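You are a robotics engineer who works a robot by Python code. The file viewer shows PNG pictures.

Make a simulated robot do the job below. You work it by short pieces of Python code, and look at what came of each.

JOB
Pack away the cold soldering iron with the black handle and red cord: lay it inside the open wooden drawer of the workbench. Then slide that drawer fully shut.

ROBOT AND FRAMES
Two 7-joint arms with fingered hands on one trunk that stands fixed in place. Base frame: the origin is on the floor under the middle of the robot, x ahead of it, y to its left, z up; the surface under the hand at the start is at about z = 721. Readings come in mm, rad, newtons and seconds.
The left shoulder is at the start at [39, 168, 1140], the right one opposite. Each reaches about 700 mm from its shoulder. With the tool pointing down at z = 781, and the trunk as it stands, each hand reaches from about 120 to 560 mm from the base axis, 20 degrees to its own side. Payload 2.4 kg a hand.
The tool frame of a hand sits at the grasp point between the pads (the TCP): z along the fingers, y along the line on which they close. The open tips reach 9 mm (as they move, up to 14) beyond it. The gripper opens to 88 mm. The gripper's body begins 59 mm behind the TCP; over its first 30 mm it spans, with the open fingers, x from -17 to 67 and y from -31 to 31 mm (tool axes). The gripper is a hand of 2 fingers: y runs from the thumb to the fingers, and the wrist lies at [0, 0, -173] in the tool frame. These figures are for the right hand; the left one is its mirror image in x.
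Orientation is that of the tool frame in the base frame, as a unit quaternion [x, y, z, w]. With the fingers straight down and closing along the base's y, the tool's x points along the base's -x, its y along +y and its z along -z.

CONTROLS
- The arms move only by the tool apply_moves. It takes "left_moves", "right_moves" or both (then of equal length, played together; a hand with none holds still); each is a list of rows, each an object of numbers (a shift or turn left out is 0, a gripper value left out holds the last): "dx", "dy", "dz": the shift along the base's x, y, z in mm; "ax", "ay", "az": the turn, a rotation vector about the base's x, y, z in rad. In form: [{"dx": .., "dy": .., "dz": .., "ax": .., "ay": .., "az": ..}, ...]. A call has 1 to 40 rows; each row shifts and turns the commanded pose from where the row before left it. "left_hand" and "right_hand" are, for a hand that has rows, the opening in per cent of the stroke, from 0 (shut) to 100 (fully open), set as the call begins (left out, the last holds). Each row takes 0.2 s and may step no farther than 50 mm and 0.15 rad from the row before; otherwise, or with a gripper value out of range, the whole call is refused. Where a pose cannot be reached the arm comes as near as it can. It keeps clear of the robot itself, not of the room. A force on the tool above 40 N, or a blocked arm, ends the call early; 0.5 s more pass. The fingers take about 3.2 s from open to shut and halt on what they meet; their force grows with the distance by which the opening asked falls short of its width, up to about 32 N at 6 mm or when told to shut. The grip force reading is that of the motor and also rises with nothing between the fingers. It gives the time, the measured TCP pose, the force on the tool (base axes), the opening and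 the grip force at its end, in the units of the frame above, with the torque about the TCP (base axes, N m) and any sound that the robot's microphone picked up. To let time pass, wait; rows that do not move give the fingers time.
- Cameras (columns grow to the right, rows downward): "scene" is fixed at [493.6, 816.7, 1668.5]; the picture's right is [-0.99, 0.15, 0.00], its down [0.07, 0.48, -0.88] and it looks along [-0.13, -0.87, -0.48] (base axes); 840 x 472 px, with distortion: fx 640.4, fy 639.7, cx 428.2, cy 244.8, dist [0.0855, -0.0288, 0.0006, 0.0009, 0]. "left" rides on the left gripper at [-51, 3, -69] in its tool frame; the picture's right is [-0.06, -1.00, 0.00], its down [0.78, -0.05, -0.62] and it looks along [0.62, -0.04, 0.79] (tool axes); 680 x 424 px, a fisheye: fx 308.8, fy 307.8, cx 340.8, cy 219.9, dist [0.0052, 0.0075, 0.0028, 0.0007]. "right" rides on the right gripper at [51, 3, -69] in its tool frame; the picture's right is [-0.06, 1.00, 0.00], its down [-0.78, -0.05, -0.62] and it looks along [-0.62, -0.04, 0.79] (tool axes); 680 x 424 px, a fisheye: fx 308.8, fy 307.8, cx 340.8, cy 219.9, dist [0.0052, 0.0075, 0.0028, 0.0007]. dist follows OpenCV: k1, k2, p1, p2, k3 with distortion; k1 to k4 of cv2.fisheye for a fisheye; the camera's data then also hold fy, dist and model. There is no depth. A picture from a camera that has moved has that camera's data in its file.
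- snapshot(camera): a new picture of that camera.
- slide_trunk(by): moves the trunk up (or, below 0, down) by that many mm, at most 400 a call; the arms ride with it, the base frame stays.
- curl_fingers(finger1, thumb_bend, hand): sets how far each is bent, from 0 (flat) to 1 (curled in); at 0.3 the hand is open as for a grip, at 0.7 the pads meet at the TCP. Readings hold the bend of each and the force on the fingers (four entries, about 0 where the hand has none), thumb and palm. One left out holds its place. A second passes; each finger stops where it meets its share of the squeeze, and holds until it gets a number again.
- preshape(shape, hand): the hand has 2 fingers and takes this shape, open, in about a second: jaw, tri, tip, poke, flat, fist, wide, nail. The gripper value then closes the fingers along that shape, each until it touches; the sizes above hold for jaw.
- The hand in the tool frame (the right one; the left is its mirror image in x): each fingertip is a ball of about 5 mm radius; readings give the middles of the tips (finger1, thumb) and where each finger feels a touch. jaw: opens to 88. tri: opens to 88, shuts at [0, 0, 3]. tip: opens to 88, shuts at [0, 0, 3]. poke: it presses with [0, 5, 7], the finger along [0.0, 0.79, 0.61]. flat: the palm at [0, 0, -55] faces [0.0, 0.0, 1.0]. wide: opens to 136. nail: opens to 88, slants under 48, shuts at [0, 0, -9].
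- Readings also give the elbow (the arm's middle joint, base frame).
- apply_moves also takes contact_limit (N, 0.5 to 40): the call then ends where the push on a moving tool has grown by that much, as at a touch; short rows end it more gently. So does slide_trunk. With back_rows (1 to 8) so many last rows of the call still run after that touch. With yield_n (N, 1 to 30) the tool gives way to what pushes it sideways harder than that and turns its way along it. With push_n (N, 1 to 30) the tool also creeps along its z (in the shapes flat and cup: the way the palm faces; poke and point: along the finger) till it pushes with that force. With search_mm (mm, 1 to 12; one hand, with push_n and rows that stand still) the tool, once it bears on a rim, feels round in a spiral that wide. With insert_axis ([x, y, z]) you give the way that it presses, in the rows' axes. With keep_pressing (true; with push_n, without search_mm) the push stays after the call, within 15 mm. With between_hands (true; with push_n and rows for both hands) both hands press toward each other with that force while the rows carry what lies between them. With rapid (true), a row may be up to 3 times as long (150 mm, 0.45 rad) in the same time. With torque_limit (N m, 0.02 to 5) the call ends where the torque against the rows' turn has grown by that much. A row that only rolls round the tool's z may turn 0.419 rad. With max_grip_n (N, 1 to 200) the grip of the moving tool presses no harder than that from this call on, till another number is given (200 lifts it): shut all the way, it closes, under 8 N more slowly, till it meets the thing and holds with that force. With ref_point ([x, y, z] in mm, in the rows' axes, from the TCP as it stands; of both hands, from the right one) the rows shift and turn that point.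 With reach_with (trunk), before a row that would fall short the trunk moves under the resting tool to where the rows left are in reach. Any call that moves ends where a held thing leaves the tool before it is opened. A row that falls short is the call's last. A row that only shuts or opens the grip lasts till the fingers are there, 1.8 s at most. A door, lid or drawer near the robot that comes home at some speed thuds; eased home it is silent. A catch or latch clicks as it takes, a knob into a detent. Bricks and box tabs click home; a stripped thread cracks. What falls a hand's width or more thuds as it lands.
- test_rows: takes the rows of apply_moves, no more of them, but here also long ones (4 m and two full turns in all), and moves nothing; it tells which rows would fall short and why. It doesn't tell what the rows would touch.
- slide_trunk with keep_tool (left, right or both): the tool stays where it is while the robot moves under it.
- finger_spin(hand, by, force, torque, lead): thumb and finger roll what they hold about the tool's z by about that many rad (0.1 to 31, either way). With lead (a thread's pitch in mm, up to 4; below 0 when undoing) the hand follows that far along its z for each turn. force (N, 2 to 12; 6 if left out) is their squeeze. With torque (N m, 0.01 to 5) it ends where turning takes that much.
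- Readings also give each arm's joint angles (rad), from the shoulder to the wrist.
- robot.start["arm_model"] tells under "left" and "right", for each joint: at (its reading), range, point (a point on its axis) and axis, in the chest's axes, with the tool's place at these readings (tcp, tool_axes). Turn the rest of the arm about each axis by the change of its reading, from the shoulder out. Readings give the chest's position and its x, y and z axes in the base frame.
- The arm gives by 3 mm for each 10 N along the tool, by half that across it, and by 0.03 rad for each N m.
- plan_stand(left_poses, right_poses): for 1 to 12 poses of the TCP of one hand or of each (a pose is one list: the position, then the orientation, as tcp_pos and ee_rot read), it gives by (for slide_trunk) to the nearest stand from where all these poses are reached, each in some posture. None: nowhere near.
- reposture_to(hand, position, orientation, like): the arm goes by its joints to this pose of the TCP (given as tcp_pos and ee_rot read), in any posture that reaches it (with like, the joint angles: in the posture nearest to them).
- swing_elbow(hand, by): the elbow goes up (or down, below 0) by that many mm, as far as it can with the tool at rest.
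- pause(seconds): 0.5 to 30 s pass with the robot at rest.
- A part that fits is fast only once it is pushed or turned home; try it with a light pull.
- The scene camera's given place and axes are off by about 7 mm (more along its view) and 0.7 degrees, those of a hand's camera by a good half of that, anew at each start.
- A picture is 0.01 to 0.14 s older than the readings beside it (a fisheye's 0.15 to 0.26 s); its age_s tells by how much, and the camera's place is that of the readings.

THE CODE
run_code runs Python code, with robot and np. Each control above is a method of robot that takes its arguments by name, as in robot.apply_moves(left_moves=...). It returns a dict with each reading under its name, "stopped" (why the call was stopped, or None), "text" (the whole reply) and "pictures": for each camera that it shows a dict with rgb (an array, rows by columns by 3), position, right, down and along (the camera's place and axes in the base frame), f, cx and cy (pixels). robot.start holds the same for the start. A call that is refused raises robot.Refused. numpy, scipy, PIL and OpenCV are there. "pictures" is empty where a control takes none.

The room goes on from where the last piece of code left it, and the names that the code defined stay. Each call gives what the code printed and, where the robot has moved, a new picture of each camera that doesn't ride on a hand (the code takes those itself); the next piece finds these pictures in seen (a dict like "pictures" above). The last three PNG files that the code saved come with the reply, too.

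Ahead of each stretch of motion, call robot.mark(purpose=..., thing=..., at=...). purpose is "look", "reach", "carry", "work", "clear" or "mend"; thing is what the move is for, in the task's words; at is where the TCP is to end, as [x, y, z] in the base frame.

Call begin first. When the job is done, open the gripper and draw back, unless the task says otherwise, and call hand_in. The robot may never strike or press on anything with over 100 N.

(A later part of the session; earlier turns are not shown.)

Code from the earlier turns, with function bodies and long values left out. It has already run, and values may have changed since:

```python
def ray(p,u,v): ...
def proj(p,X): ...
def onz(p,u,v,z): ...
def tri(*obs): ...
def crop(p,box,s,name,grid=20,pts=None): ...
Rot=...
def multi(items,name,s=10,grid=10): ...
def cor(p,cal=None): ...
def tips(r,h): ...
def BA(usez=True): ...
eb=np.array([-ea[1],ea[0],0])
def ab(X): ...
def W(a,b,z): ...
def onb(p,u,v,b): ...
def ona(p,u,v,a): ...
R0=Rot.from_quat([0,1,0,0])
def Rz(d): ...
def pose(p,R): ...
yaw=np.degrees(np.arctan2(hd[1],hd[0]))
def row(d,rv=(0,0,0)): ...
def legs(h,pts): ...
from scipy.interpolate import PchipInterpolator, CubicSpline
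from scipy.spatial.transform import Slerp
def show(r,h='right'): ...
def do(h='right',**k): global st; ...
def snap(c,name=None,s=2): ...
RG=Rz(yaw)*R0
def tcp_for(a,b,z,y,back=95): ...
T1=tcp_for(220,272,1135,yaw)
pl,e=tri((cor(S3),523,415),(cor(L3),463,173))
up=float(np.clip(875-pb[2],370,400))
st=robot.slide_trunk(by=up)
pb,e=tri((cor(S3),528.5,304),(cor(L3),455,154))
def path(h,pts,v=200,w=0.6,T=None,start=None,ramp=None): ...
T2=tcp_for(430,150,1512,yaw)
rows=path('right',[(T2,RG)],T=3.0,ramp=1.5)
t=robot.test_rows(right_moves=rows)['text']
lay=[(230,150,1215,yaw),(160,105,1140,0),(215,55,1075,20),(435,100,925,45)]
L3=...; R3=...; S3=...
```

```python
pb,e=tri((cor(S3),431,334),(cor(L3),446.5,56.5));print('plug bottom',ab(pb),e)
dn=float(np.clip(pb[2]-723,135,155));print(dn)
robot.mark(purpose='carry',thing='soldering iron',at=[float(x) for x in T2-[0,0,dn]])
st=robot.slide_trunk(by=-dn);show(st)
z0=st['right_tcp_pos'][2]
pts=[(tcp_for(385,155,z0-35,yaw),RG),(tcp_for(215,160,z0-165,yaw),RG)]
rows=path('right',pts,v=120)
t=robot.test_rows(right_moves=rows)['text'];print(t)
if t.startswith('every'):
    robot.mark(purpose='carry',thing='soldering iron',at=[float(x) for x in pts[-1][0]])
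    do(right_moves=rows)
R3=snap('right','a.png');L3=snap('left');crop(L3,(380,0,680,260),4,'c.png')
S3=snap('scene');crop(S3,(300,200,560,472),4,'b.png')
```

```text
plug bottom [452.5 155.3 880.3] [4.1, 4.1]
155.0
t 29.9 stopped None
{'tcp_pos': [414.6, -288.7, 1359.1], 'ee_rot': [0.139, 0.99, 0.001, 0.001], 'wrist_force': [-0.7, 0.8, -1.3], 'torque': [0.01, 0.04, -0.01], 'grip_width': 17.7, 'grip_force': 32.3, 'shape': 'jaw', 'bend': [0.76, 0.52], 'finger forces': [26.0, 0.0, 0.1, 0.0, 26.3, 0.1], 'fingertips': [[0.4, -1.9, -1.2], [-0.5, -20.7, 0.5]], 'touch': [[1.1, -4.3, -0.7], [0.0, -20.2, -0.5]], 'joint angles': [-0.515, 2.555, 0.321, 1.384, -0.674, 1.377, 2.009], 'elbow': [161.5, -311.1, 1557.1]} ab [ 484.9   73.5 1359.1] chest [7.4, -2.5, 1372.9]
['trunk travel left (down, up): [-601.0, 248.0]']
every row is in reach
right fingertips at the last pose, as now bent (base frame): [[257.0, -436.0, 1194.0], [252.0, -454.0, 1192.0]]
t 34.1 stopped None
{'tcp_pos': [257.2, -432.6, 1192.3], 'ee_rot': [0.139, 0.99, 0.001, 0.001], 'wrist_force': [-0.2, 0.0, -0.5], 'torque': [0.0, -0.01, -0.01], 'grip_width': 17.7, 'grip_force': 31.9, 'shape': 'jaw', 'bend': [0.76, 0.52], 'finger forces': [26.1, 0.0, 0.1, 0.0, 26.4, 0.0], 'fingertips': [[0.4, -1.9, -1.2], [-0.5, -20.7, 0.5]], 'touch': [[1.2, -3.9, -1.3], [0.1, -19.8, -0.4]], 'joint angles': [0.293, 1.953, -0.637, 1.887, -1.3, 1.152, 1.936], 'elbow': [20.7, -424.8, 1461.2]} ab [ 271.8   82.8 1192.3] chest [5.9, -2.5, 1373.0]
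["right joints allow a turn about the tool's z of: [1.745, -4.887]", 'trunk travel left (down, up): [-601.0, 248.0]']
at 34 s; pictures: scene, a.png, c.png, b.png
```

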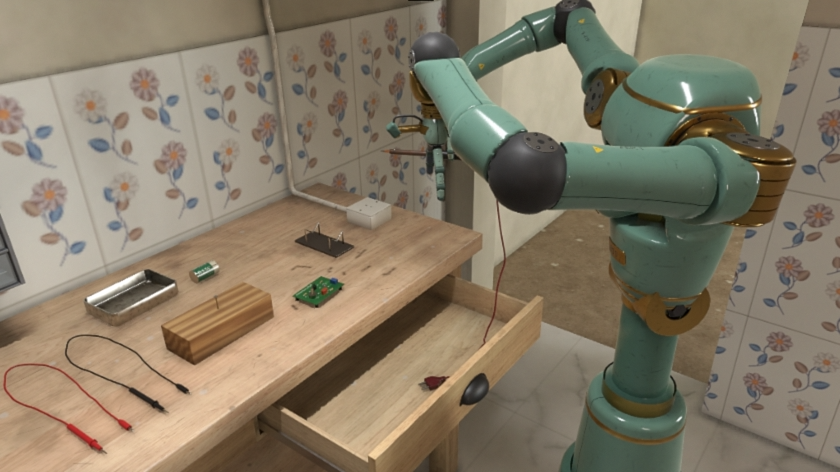

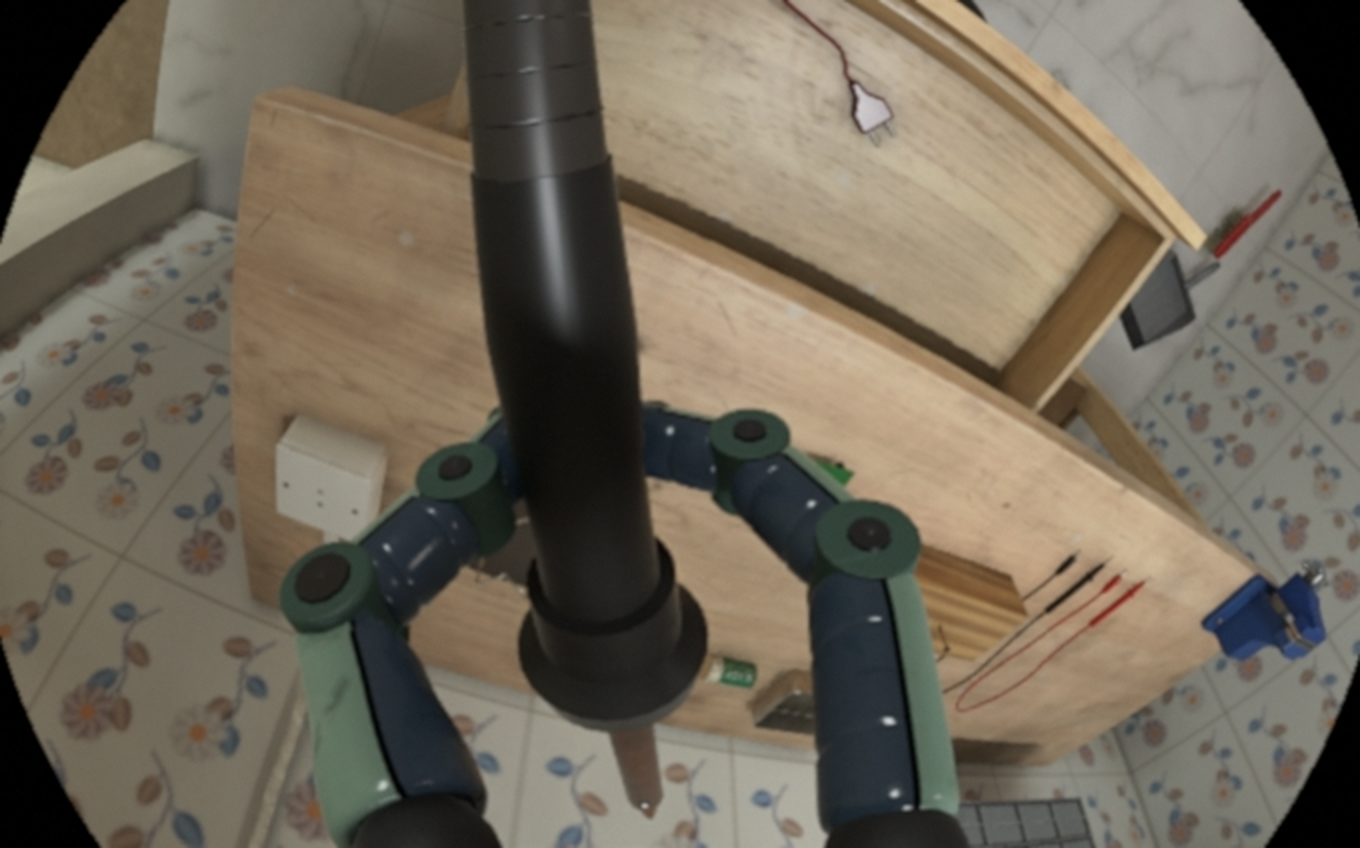

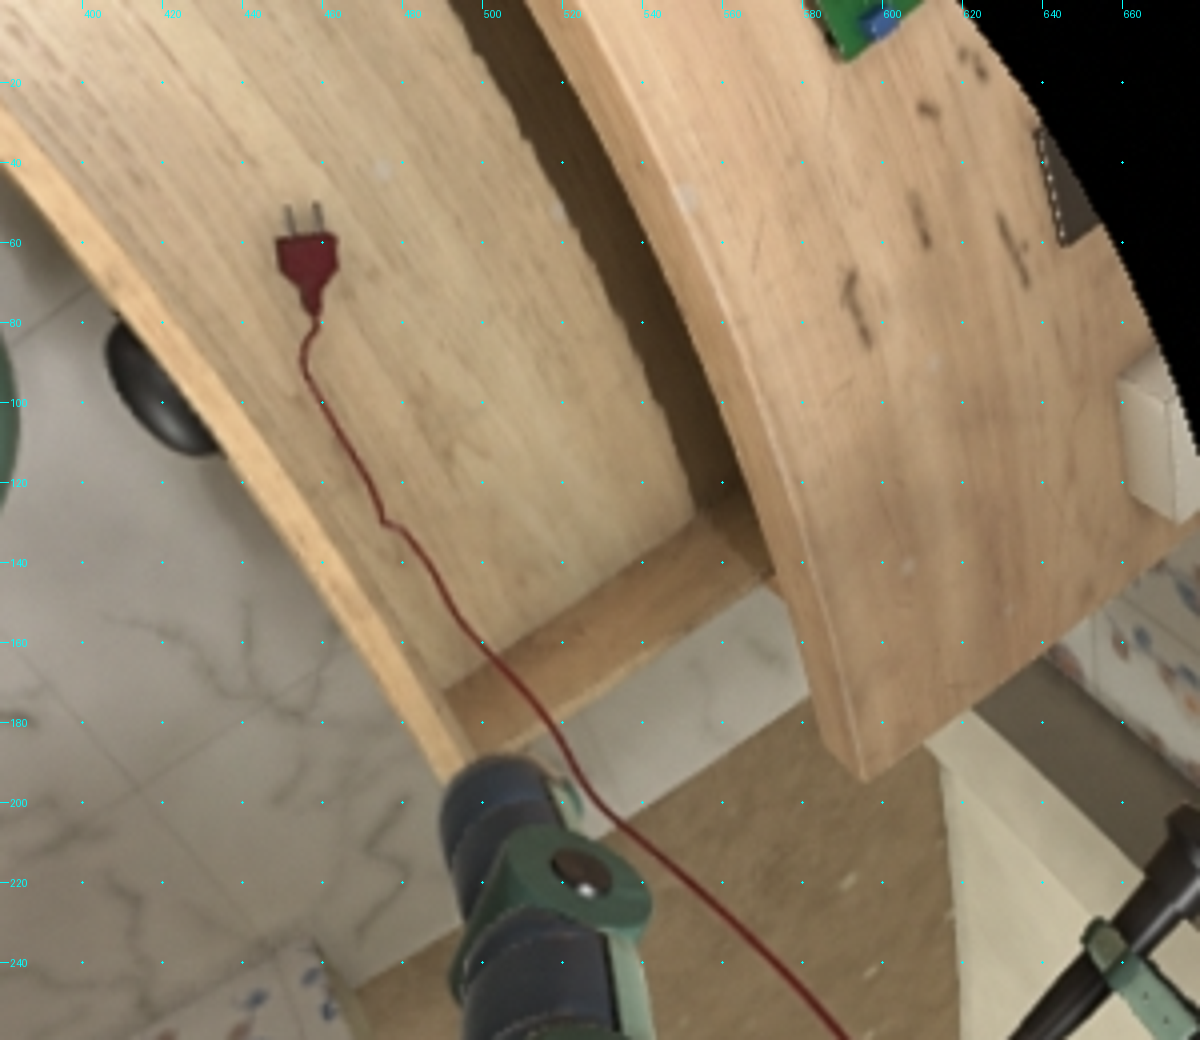

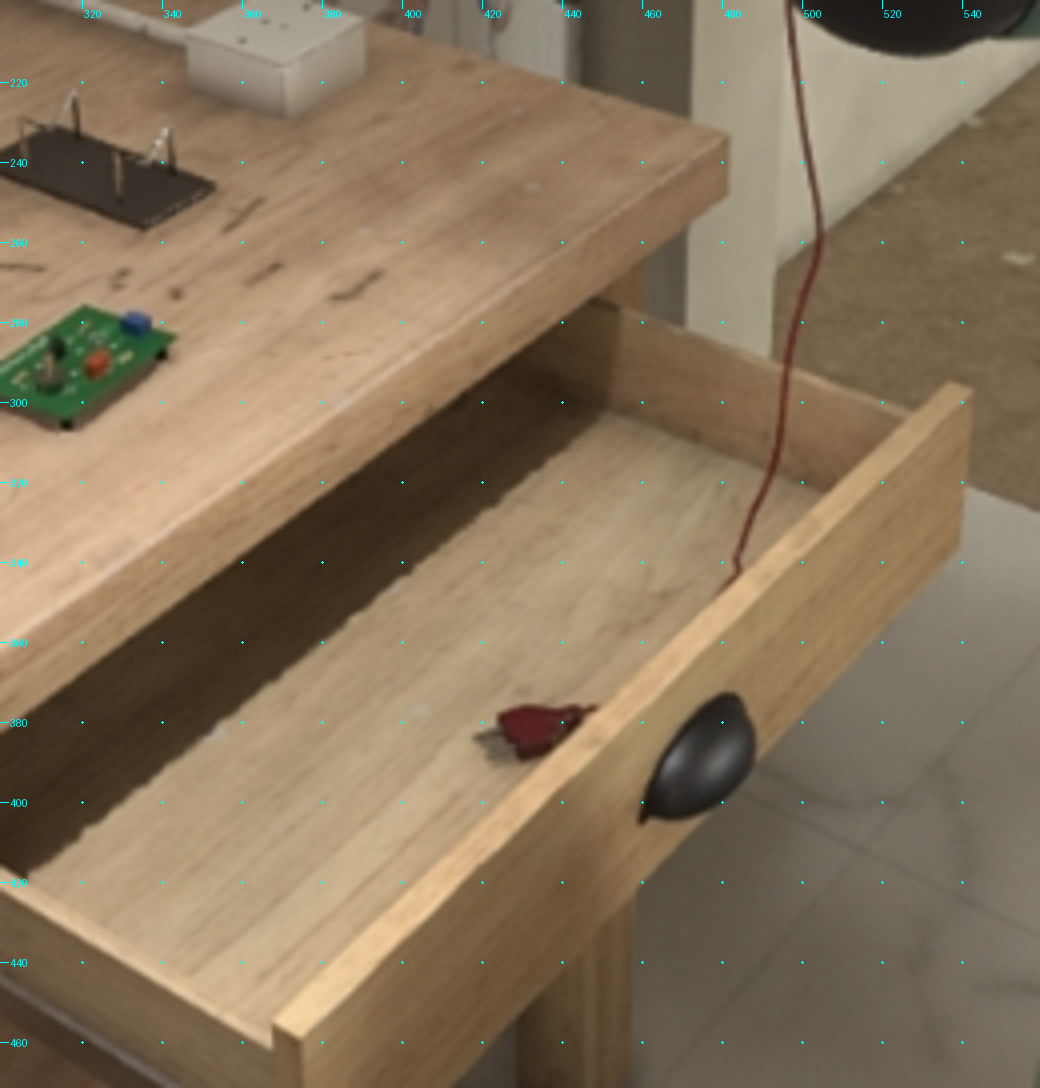

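```python
print([ab(onz(cor(L3),u,v,724)) for u,v in [(455,51),(458,79),(455,90),(470,116)]],ab(tri((cor(L3),475,130),(cor(S3),484,343))[0]),ab(tri((cor(L3),528,199),(cor(S3),504,260))[0]))
lay=[(180,105,1135,-5),(205,45,1075,15),(310,55,985,38)]
pts=[(tcp_for(a,b,z,y),Rz(y)*R0) for a,b,z,y in lay]
rows=path('right',pts,v=120)
t=robot.test_rows(right_moves=rows)['text'];print(t)
if t.startswith('every'):
    robot.mark(purpose='carry',thing='soldering iron',at=[float(x) for x in pts[-1][0]])
    do(right_moves=rows)
R3=snap('right','a.png');L3=snap('left');crop(L3,(380,0,680,260),4,'c.png')
S3=snap('scene');crop(S3,(300,200,560,472),4,'b.png')
```

```text
[array([452.8, 130.5, 724. ]), array([396.1, 160.7, 724. ]), array([378.8, 180.7, 724. ]), array([303.1, 184.4, 724. ])] [300.7 198.7 784.3] [216.7 192.4 960.8]
every row is in reach
right fingertips at the last pose, as now bent (base frame): [[374.0, -361.0, 987.0], [386.0, -376.0, 985.0]]
t 38.7 stopped None
{'tcp_pos': [372.0, -360.0, 987.1], 'ee_rot': [-0.325, 0.946, 0.0, -0.002], 'wrist_force': [-1.1, 0.0, -0.6], 'torque': [-0.01, 0.0, -0.01], 'grip_width': 17.6, 'grip_force': 31.8, 'shape': 'jaw', 'bend': [0.76, 0.52], 'finger forces': [25.8, 0.0, 0.0, 0.0, 26.1, 0.1], 'fingertips': [[0.4, -1.9, -1.2], [-0.5, -20.7, 0.5]], 'touch': [[-0.3, -4.1, -1.4], [-0.5, -18.7, 0.7]], 'joint angles': [0.518, 0.923, -0.698, 1.292, -2.094, 1.353, 1.068], 'elbow': [128.6, -373.1, 1229.5]} ab [404.3  53.1 987.1] chest [6.2, -2.0, 1373.4]
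["right joints allow a turn about the tool's z of: [2.269, -4.014]", 'trunk travel left (down, up): [-601.0, 248.0]']
at 39 s; pictures: scene, a.png, c.png, b.png
```

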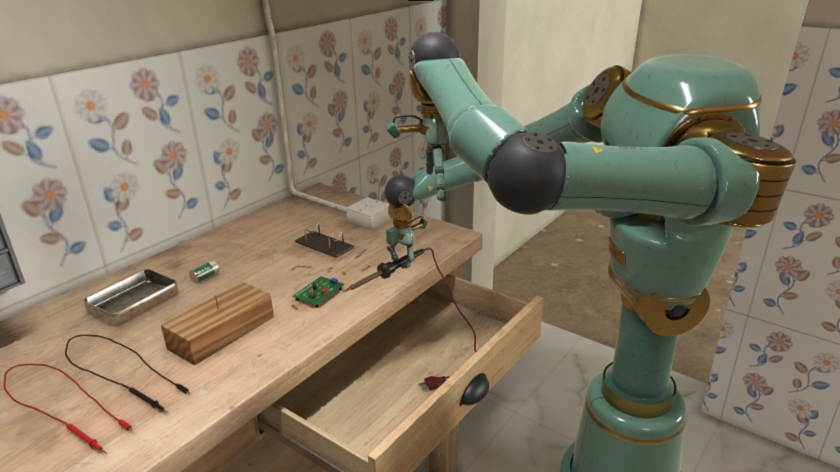

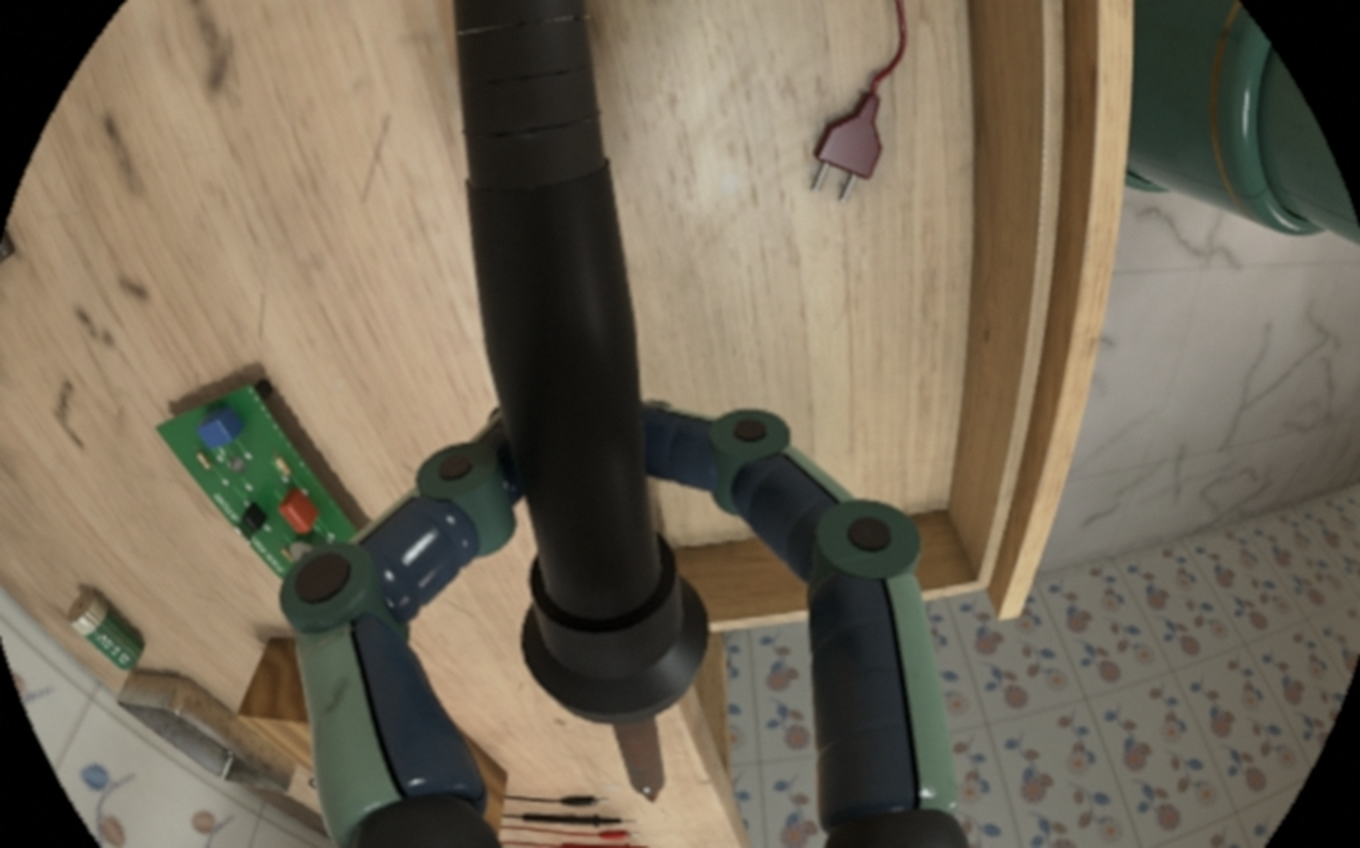

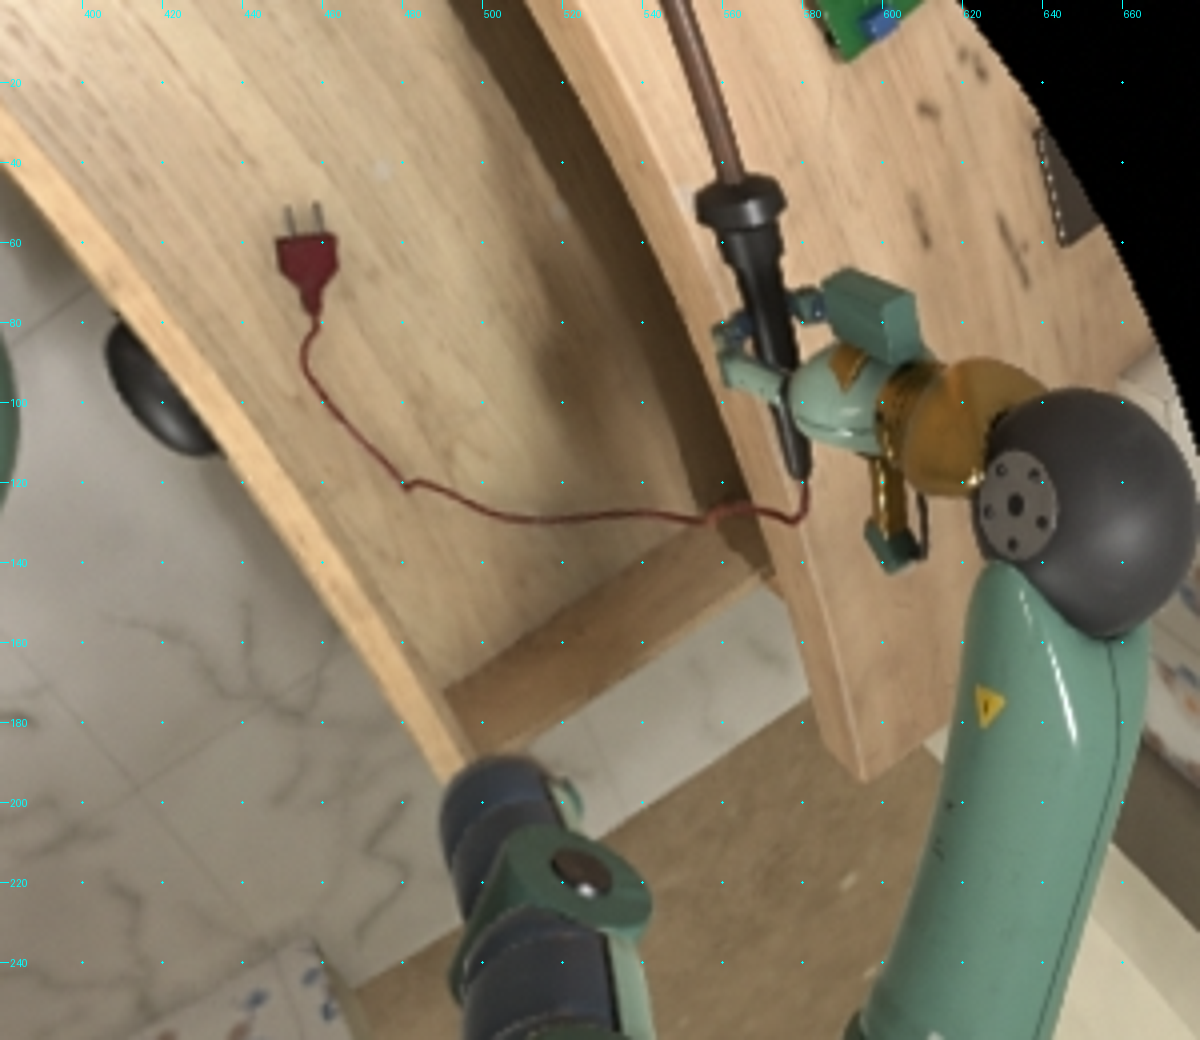

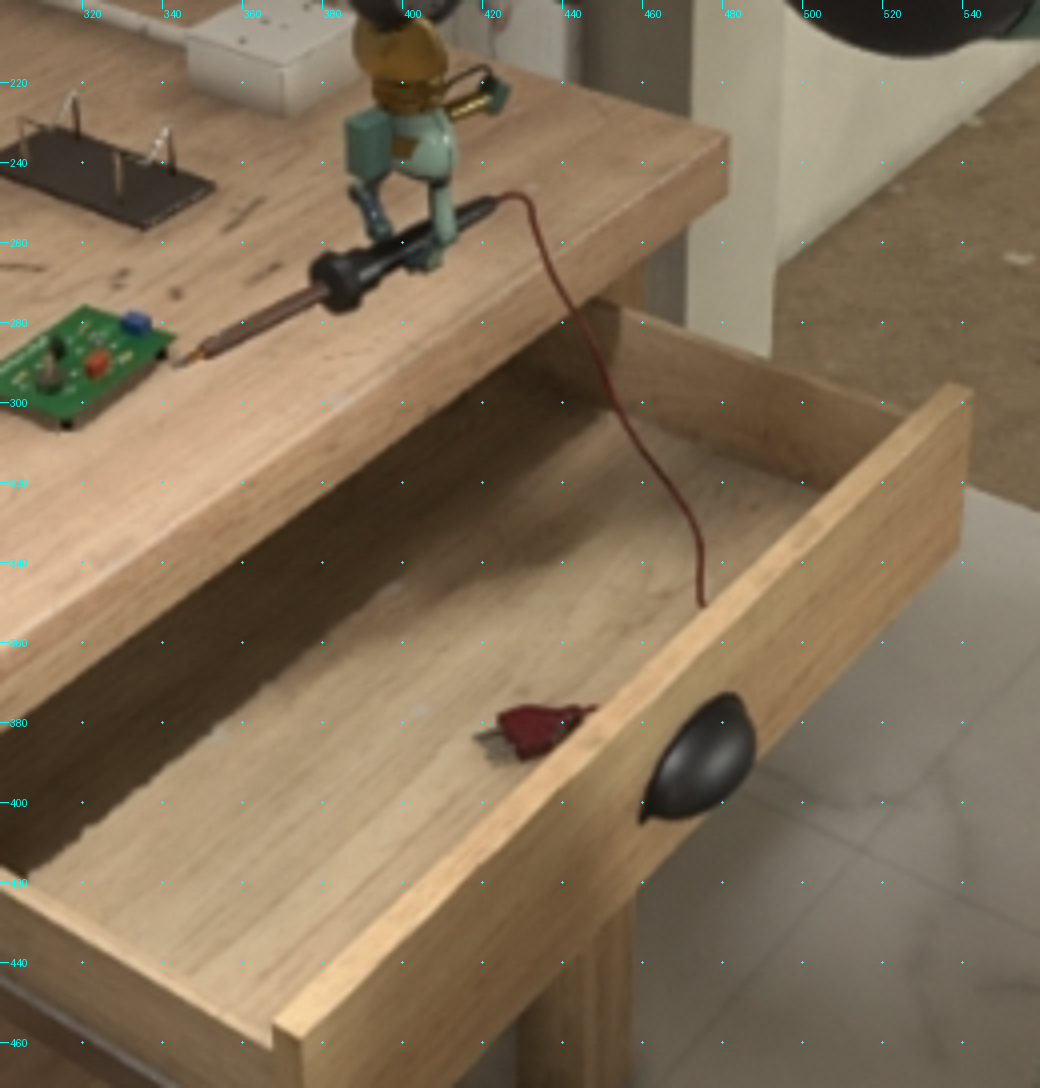

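```python
e_=tri((cor(L3),579.5,118),(cor(S3),423,250));c_=tri((cor(L3),564.5,50),(cor(S3),383.5,269.5));t_=tri((cor(R3),327,402),(cor(S3),343,291))
print(ab(e_[0]),e_[1],ab(c_[0]),c_[1],ab(t_[0]),t_[1])
RP=Rot.from_rotvec(-eb*np.radians(4))*Rz(45)*R0
print('nose',RP.apply([-1,0,0]))
PL=W(495,85,735)
rows=path('right',[(W(495,85,935),RP)],v=120)
t=robot.test_rows(right_moves=rows)['text'];print(t)
if t.startswith('every'):
    robot.mark(purpose='carry',thing='soldering iron',at=[float(x) for x in PL])
    do(right_moves=rows)
    st=robot.slide_trunk(by=-175);show(st)
R3=snap('right','a.png');L3=snap('left');crop(L3,(380,0,680,280),4,'c.png')
S3=snap('scene');crop(S3,(300,200,560,472),4,'b.png')
```

```text
[338.7  57.  997. ] [0.2, 0.2] [452.2  39.2 995.6] [0.5, 0.5] [553.6  18.  987. ] [0.4, 0.4]
nose [0.705 0.705 0.07 ]
every row is in reach
right fingertips at the last pose, as now bent (base frame): [[416.0, -274.0, 935.0], [429.0, -288.0, 933.0]]
t 41.2 stopped None
{'tcp_pos': [414.5, -272.9, 933.0], 'ee_rot': [-0.384, 0.923, 0.013, 0.031], 'wrist_force': [-0.5, -0.1, -0.6], 'torque': [0.0, 0.02, 0.01], 'grip_width': 17.6, 'grip_force': 32.3, 'shape': 'jaw', 'bend': [0.76, 0.52], 'finger forces': [25.7, 0.1, 0.0, 0.1, 25.9, 0.0], 'fingertips': [[0.4, -1.9, -1.2], [-0.5, -20.7, 0.5]], 'touch': [[-0.7, -3.3, -1.2], [-0.1, -18.8, -0.1]], 'joint angles': [0.616, 0.634, -0.799, 1.059, -2.213, 1.222, 0.997], 'elbow': [167.2, -314.1, 1196.4]} ab [495.9  84.7 933. ] chest [9.3, -1.5, 1374.3]
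["right joints allow a turn about the tool's z of: [2.269, -4.014]", 'trunk travel left (down, up): [-601.0, 248.0]']
t 44.0 stopped None
{'tcp_pos': [413.9, -273.0, 759.5], 'ee_rot': [-0.384, 0.923, 0.013, 0.032], 'wrist_force': [-0.2, -0.1, -0.6], 'torque': [-0.05, 0.0, 0.02], 'grip_width': 17.6, 'grip_force': 31.6, 'shape': 'jaw', 'bend': [0.76, 0.52], 'finger forces': [25.7, 0.0, 0.1, 0.0, 25.9, 0.1], 'fingertips': [[0.4, -1.9, -1.2], [-0.5, -20.7, 0.5]], 'touch': [[0.5, -3.6, -1.4], [0.2, -19.2, -0.1]], 'joint angles': [0.677, 0.714, -0.93, 1.15, -2.133, 1.182, 1.079], 'elbow': [175.5, -325.9, 1028.8]} ab [495.4  85.1 759.5] chest [17.5, -1.3, 1197.3]
['trunk travel left (down, up): [-426.0, 423.0]']
at 44 s; pictures: scene, a.png, c.png, b.png
```

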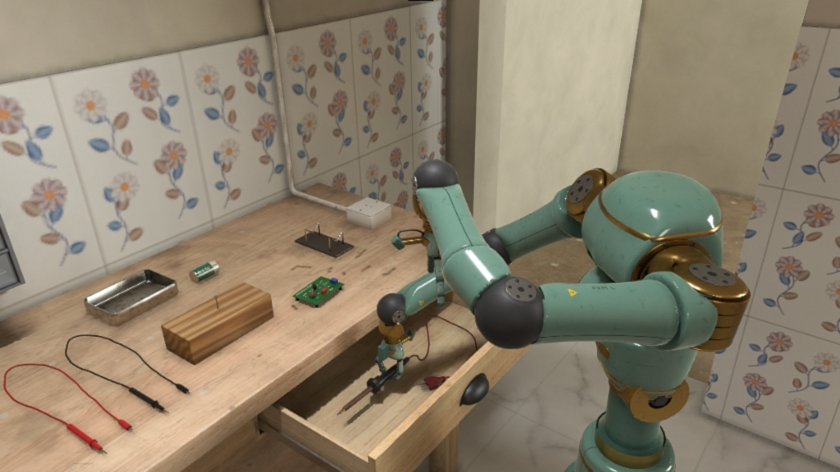

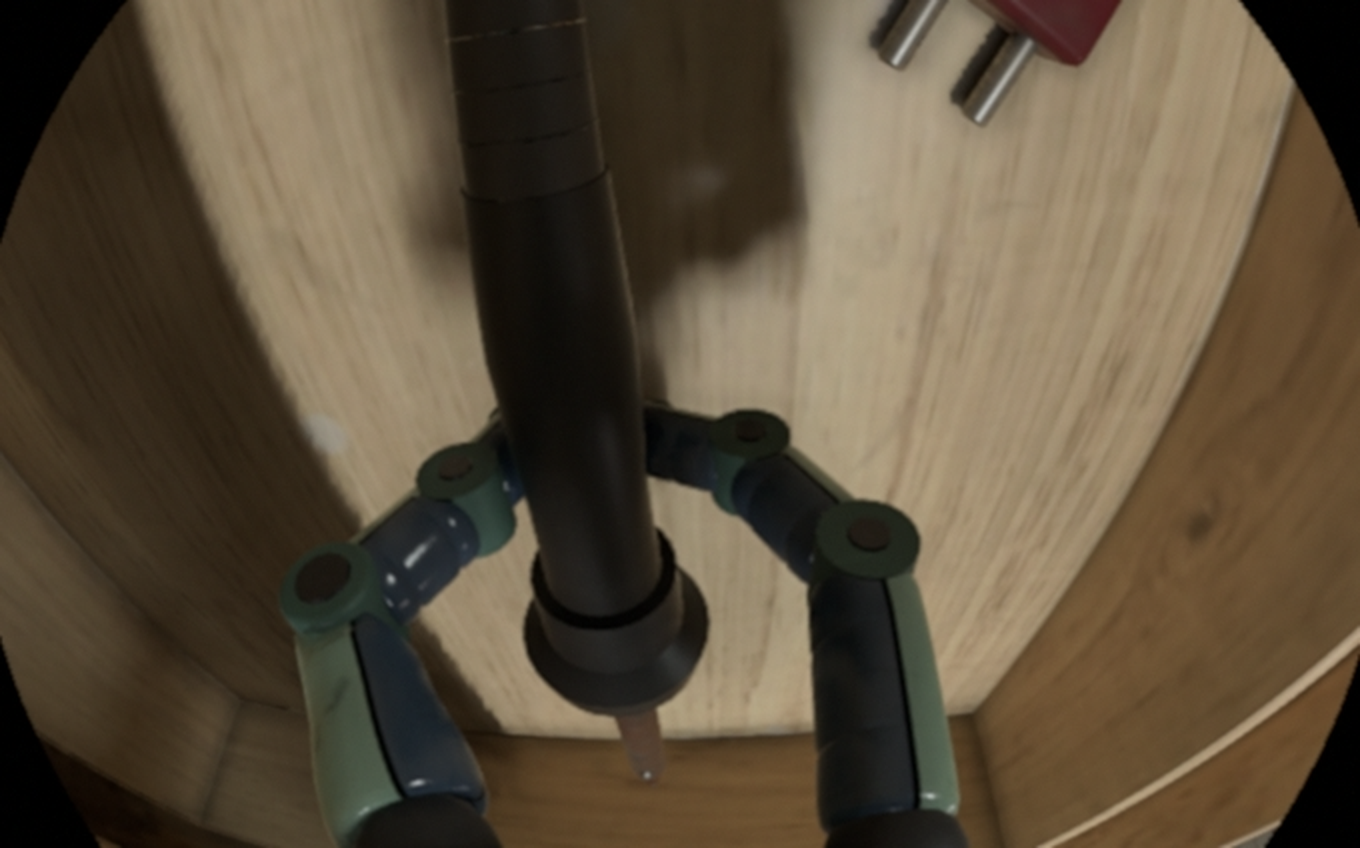

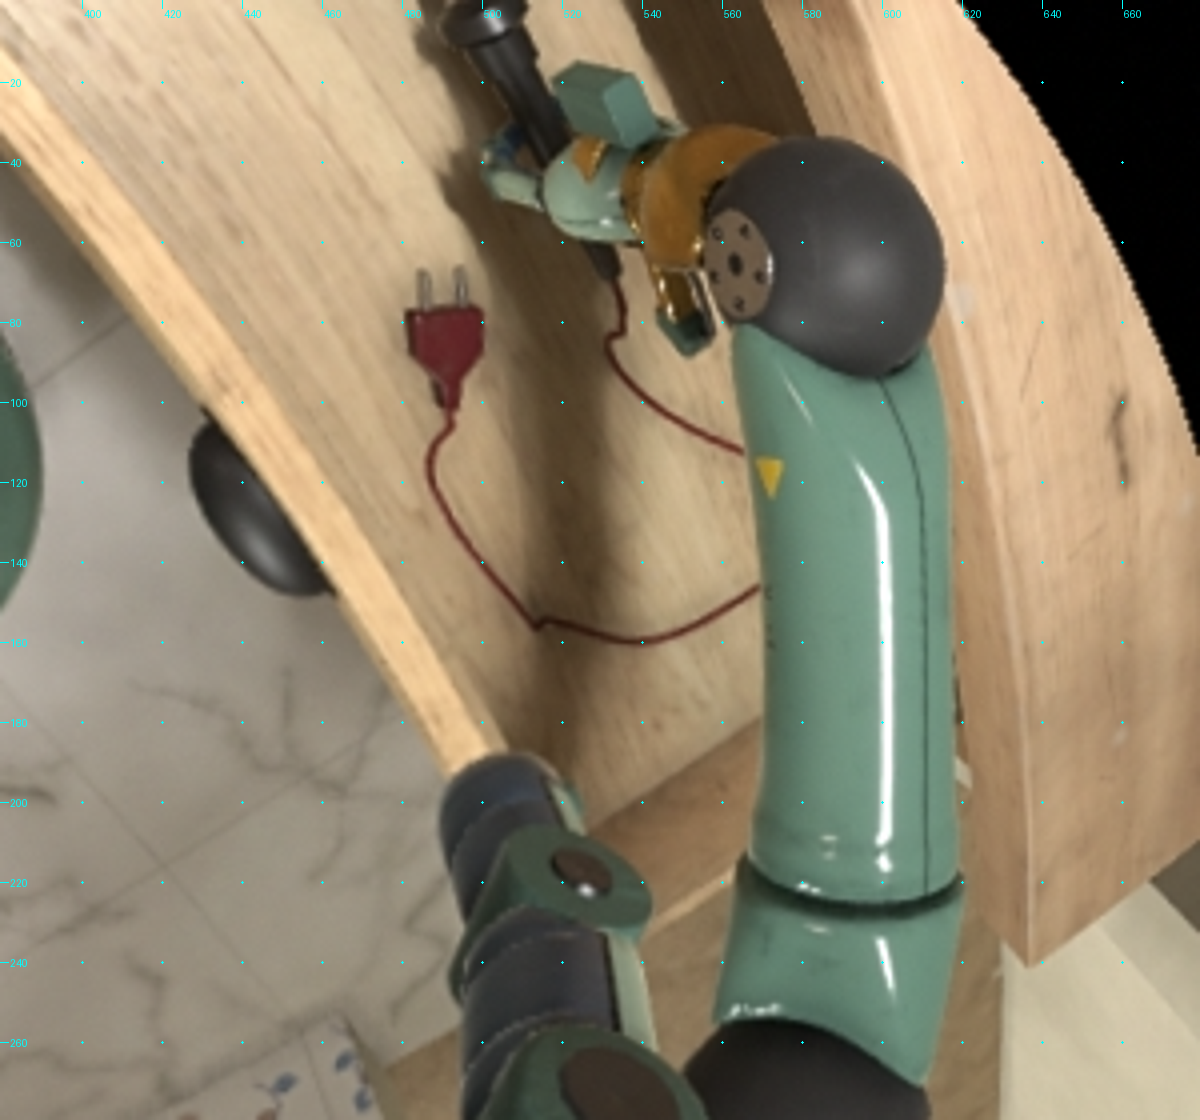

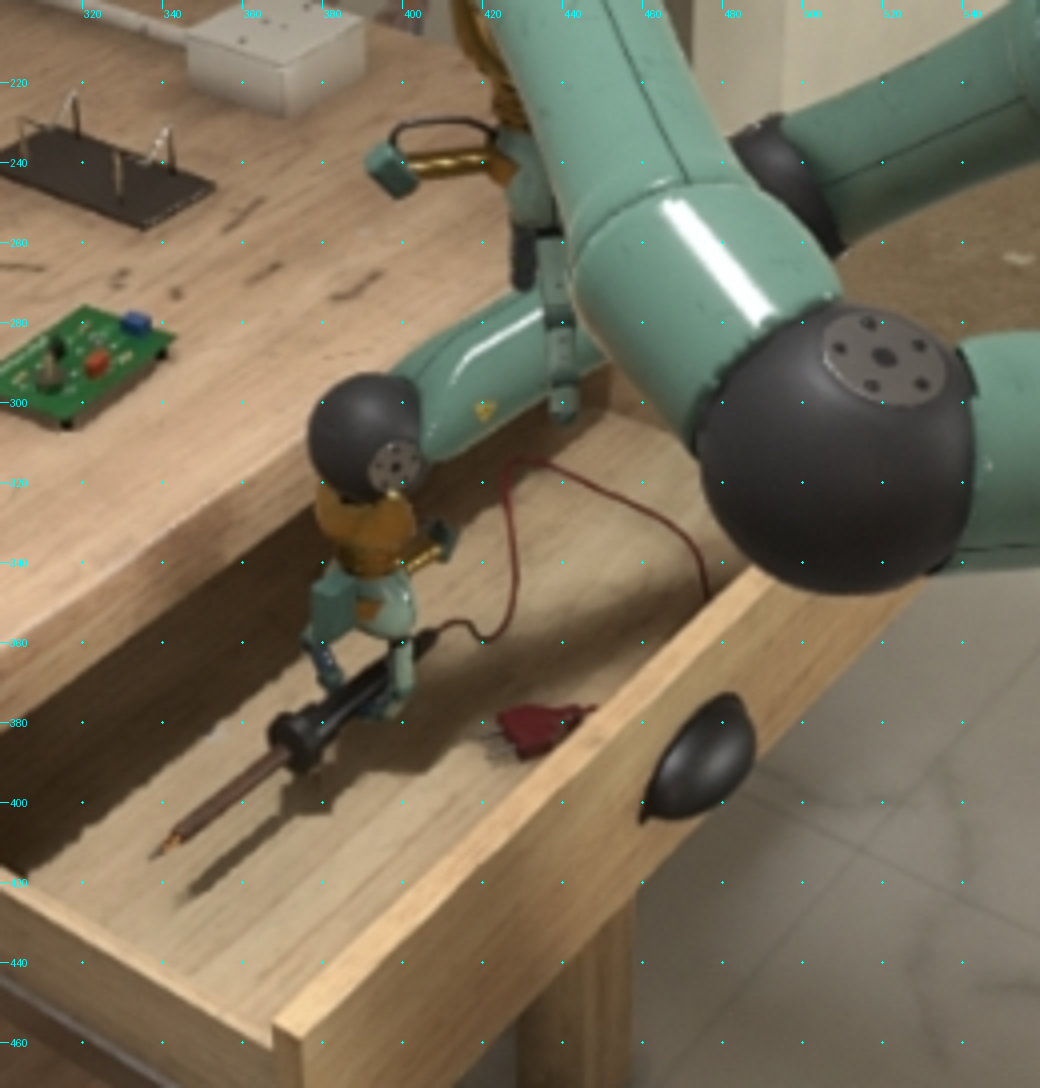

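```python
print(ab(tri((cor(L3),500.5,3),(cor(S3),373.5,384.5))[0]),tri((cor(L3),540,160),(cor(S3),470,333)),ab(tri((cor(L3),540,160),(cor(S3),470,333))[0]))
RP2=Rot.from_rotvec(-eb*np.radians(8))*Rz(45)*R0
rows=path('right',[(W(502,85,732),RP2)],v=24,ramp=0.4)
t=robot.test_rows(right_moves=rows)['text'];print(t)
if t.startswith('every'):
    robot.mark(purpose='carry',thing='soldering iron',at=[float(x) for x in W(502,85,732)])
    do(right_moves=rows,contact_limit=2.5)
R3=snap('right','a.png');L3=snap('left');crop(L3,(380,0,680,280),4,'c.png')
S3=snap('scene');crop(S3,(300,280,500,450),6,'b.png')
```

```text
[542.5  74.  769.4] (array([ 209.9, -411.9,  755. ]), [0.3, 0.3]) [252.9 130.9 755. ]
every row is in reach
right fingertips at the last pose, as now bent (base frame): [[420.0, -270.0, 732.0], [434.0, -283.0, 730.0]]
t 45.9 stopped None
{'tcp_pos': [418.8, -268.9, 731.2], 'ee_rot': [-0.38, 0.922, 0.026, 0.064], 'wrist_force': [-0.7, -0.4, -0.8], 'torque': [-0.01, 0.01, 0.0], 'grip_width': 17.6, 'grip_force': 32.1, 'shape': 'jaw', 'bend': [0.76, 0.52], 'finger forces': [25.6, 0.0, 0.0, 0.1, 25.8, 0.0], 'fingertips': [[0.4, -1.9, -1.2], [-0.5, -20.7, 0.5]], 'touch': [[-0.3, -4.0, -1.1], [0.2, -19.2, 0.0]], 'joint angles': [0.653, 0.648, -0.915, 1.009, -2.105, 1.047, 0.986], 'elbow': [176.4, -316.6, 1017.9]} ab [501.8  84.5 731.2] chest [17.6, -1.3, 1197.2]
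["right joints allow a turn about the tool's z of: [2.443, -4.014]", 'trunk travel left (down, up): [-426.0, 423.0]']
at 46 s; pictures: scene, a.png, c.png, b.png
```

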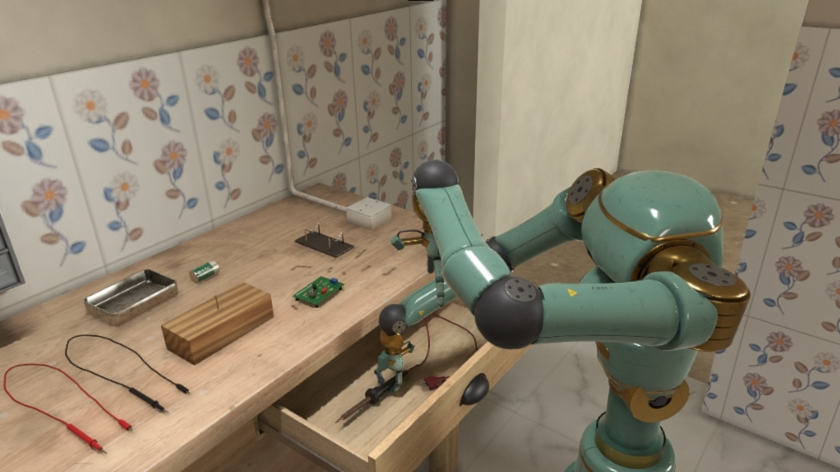

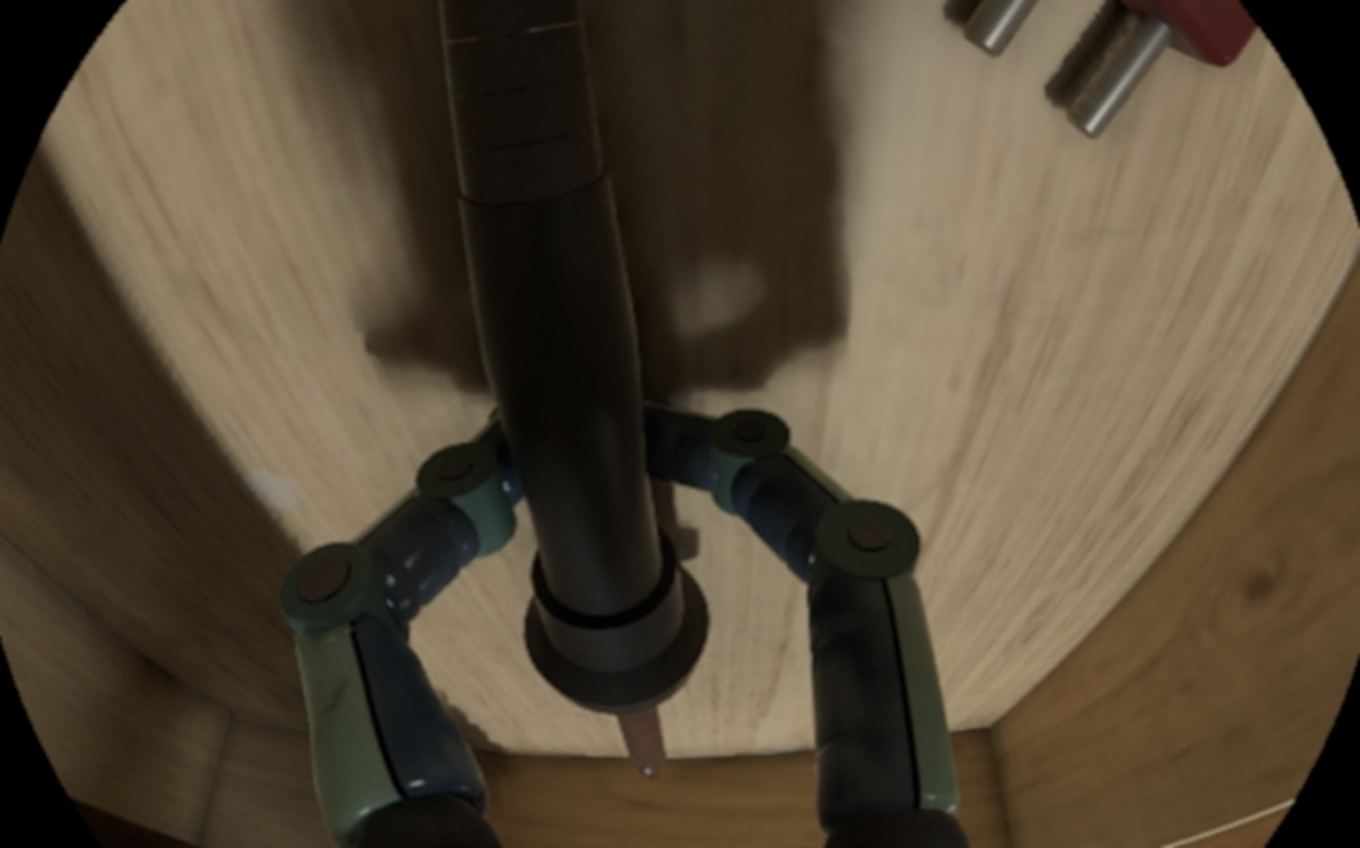

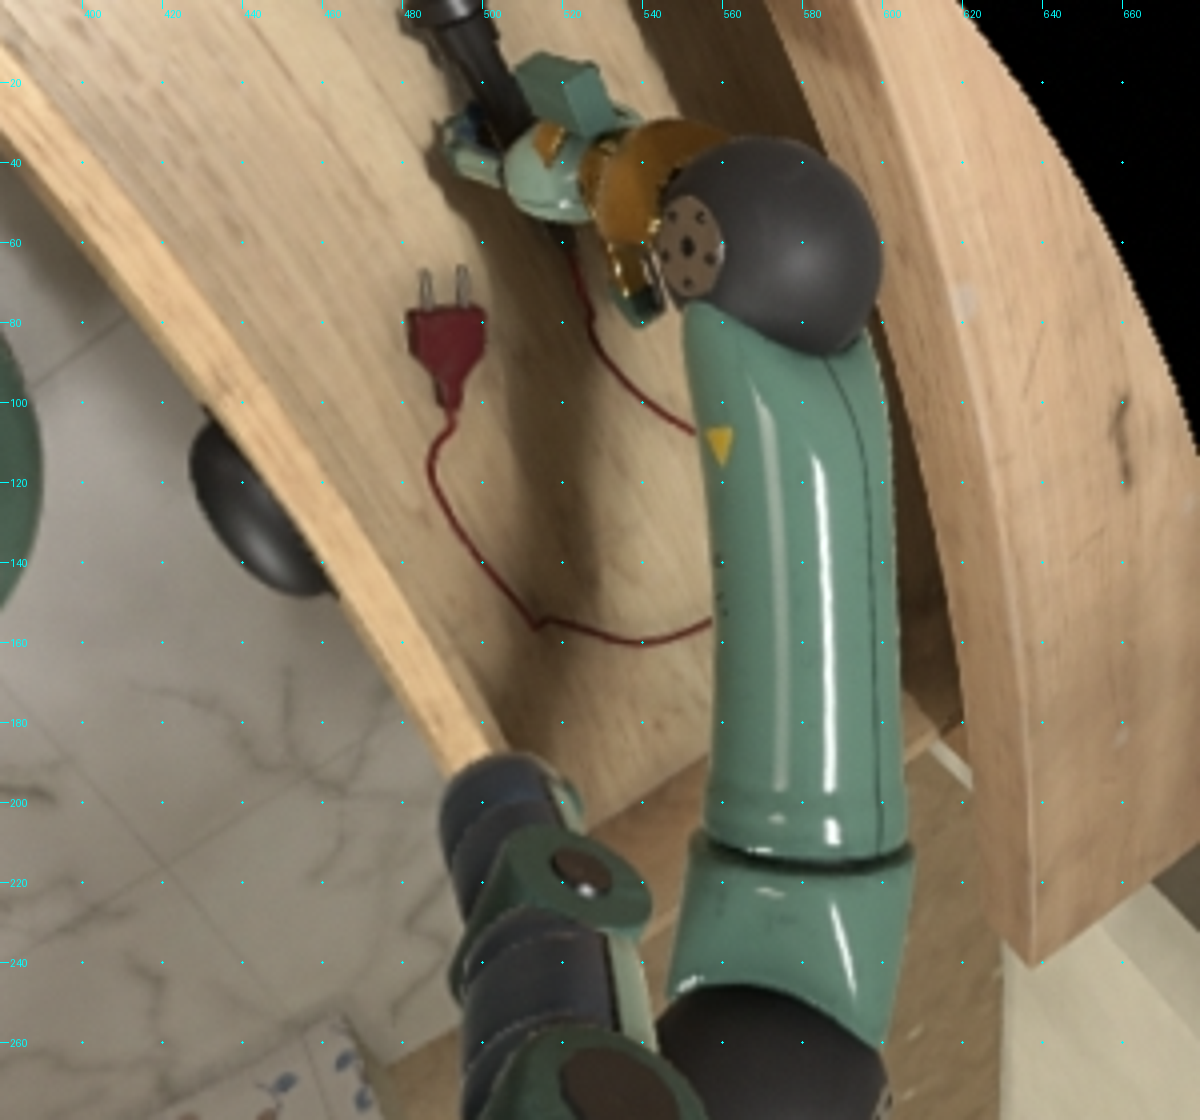

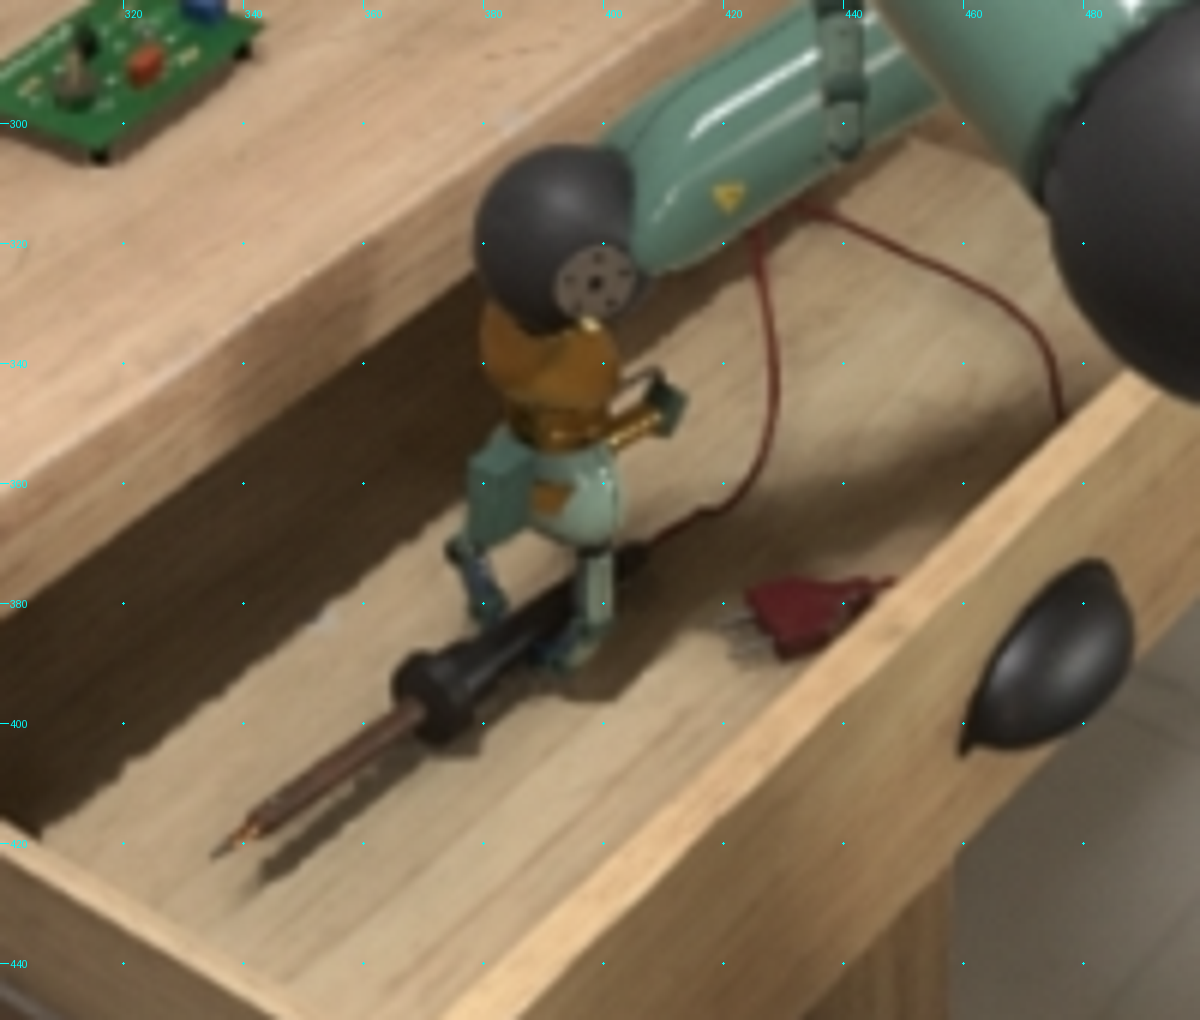

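```python
robot.mark(purpose='clear',thing='soldering iron',at=[float(x) for x in W(480,110,890)])
do(right_moves=[{}],right_hand=66)
R3=snap('right','a.png')
S3=snap('scene');crop(S3,(300,280,500,450),6,'b.png')
```

```text
t 47.3 stopped None
{'tcp_pos': [418.8, -269.0, 731.4], 'ee_rot': [-0.38, 0.922, 0.026, 0.064], 'wrist_force': [-0.6, -0.2, -1.0], 'mean force': [0.1, 0.04, -0.44], 'torque': [-0.02, 0.02, -0.02], 'grip_width': 59.8, 'grip_force': 0.0, 'shape': 'jaw', 'bend': [0.44, 0.42], 'finger forces': [0.1, 0.1, 0.1, 0.0, 0.3, 0.1], 'fingertips': [[-0.4, 34.0, 3.9], [0.0, -35.2, 2.7]], 'joint angles': [0.653, 0.649, -0.915, 1.011, -2.105, 1.047, 0.988], 'elbow': [176.4, -316.6, 1017.9]} ab [501.7  84.5 731.4] chest [17.6, -1.3, 1197.2]
["right joints allow a turn about the tool's z of: [2.443, -4.014]", 'trunk travel left (down, up): [-426.0, 423.0]']
at 47 s; pictures: scene, a.png, b.png
```

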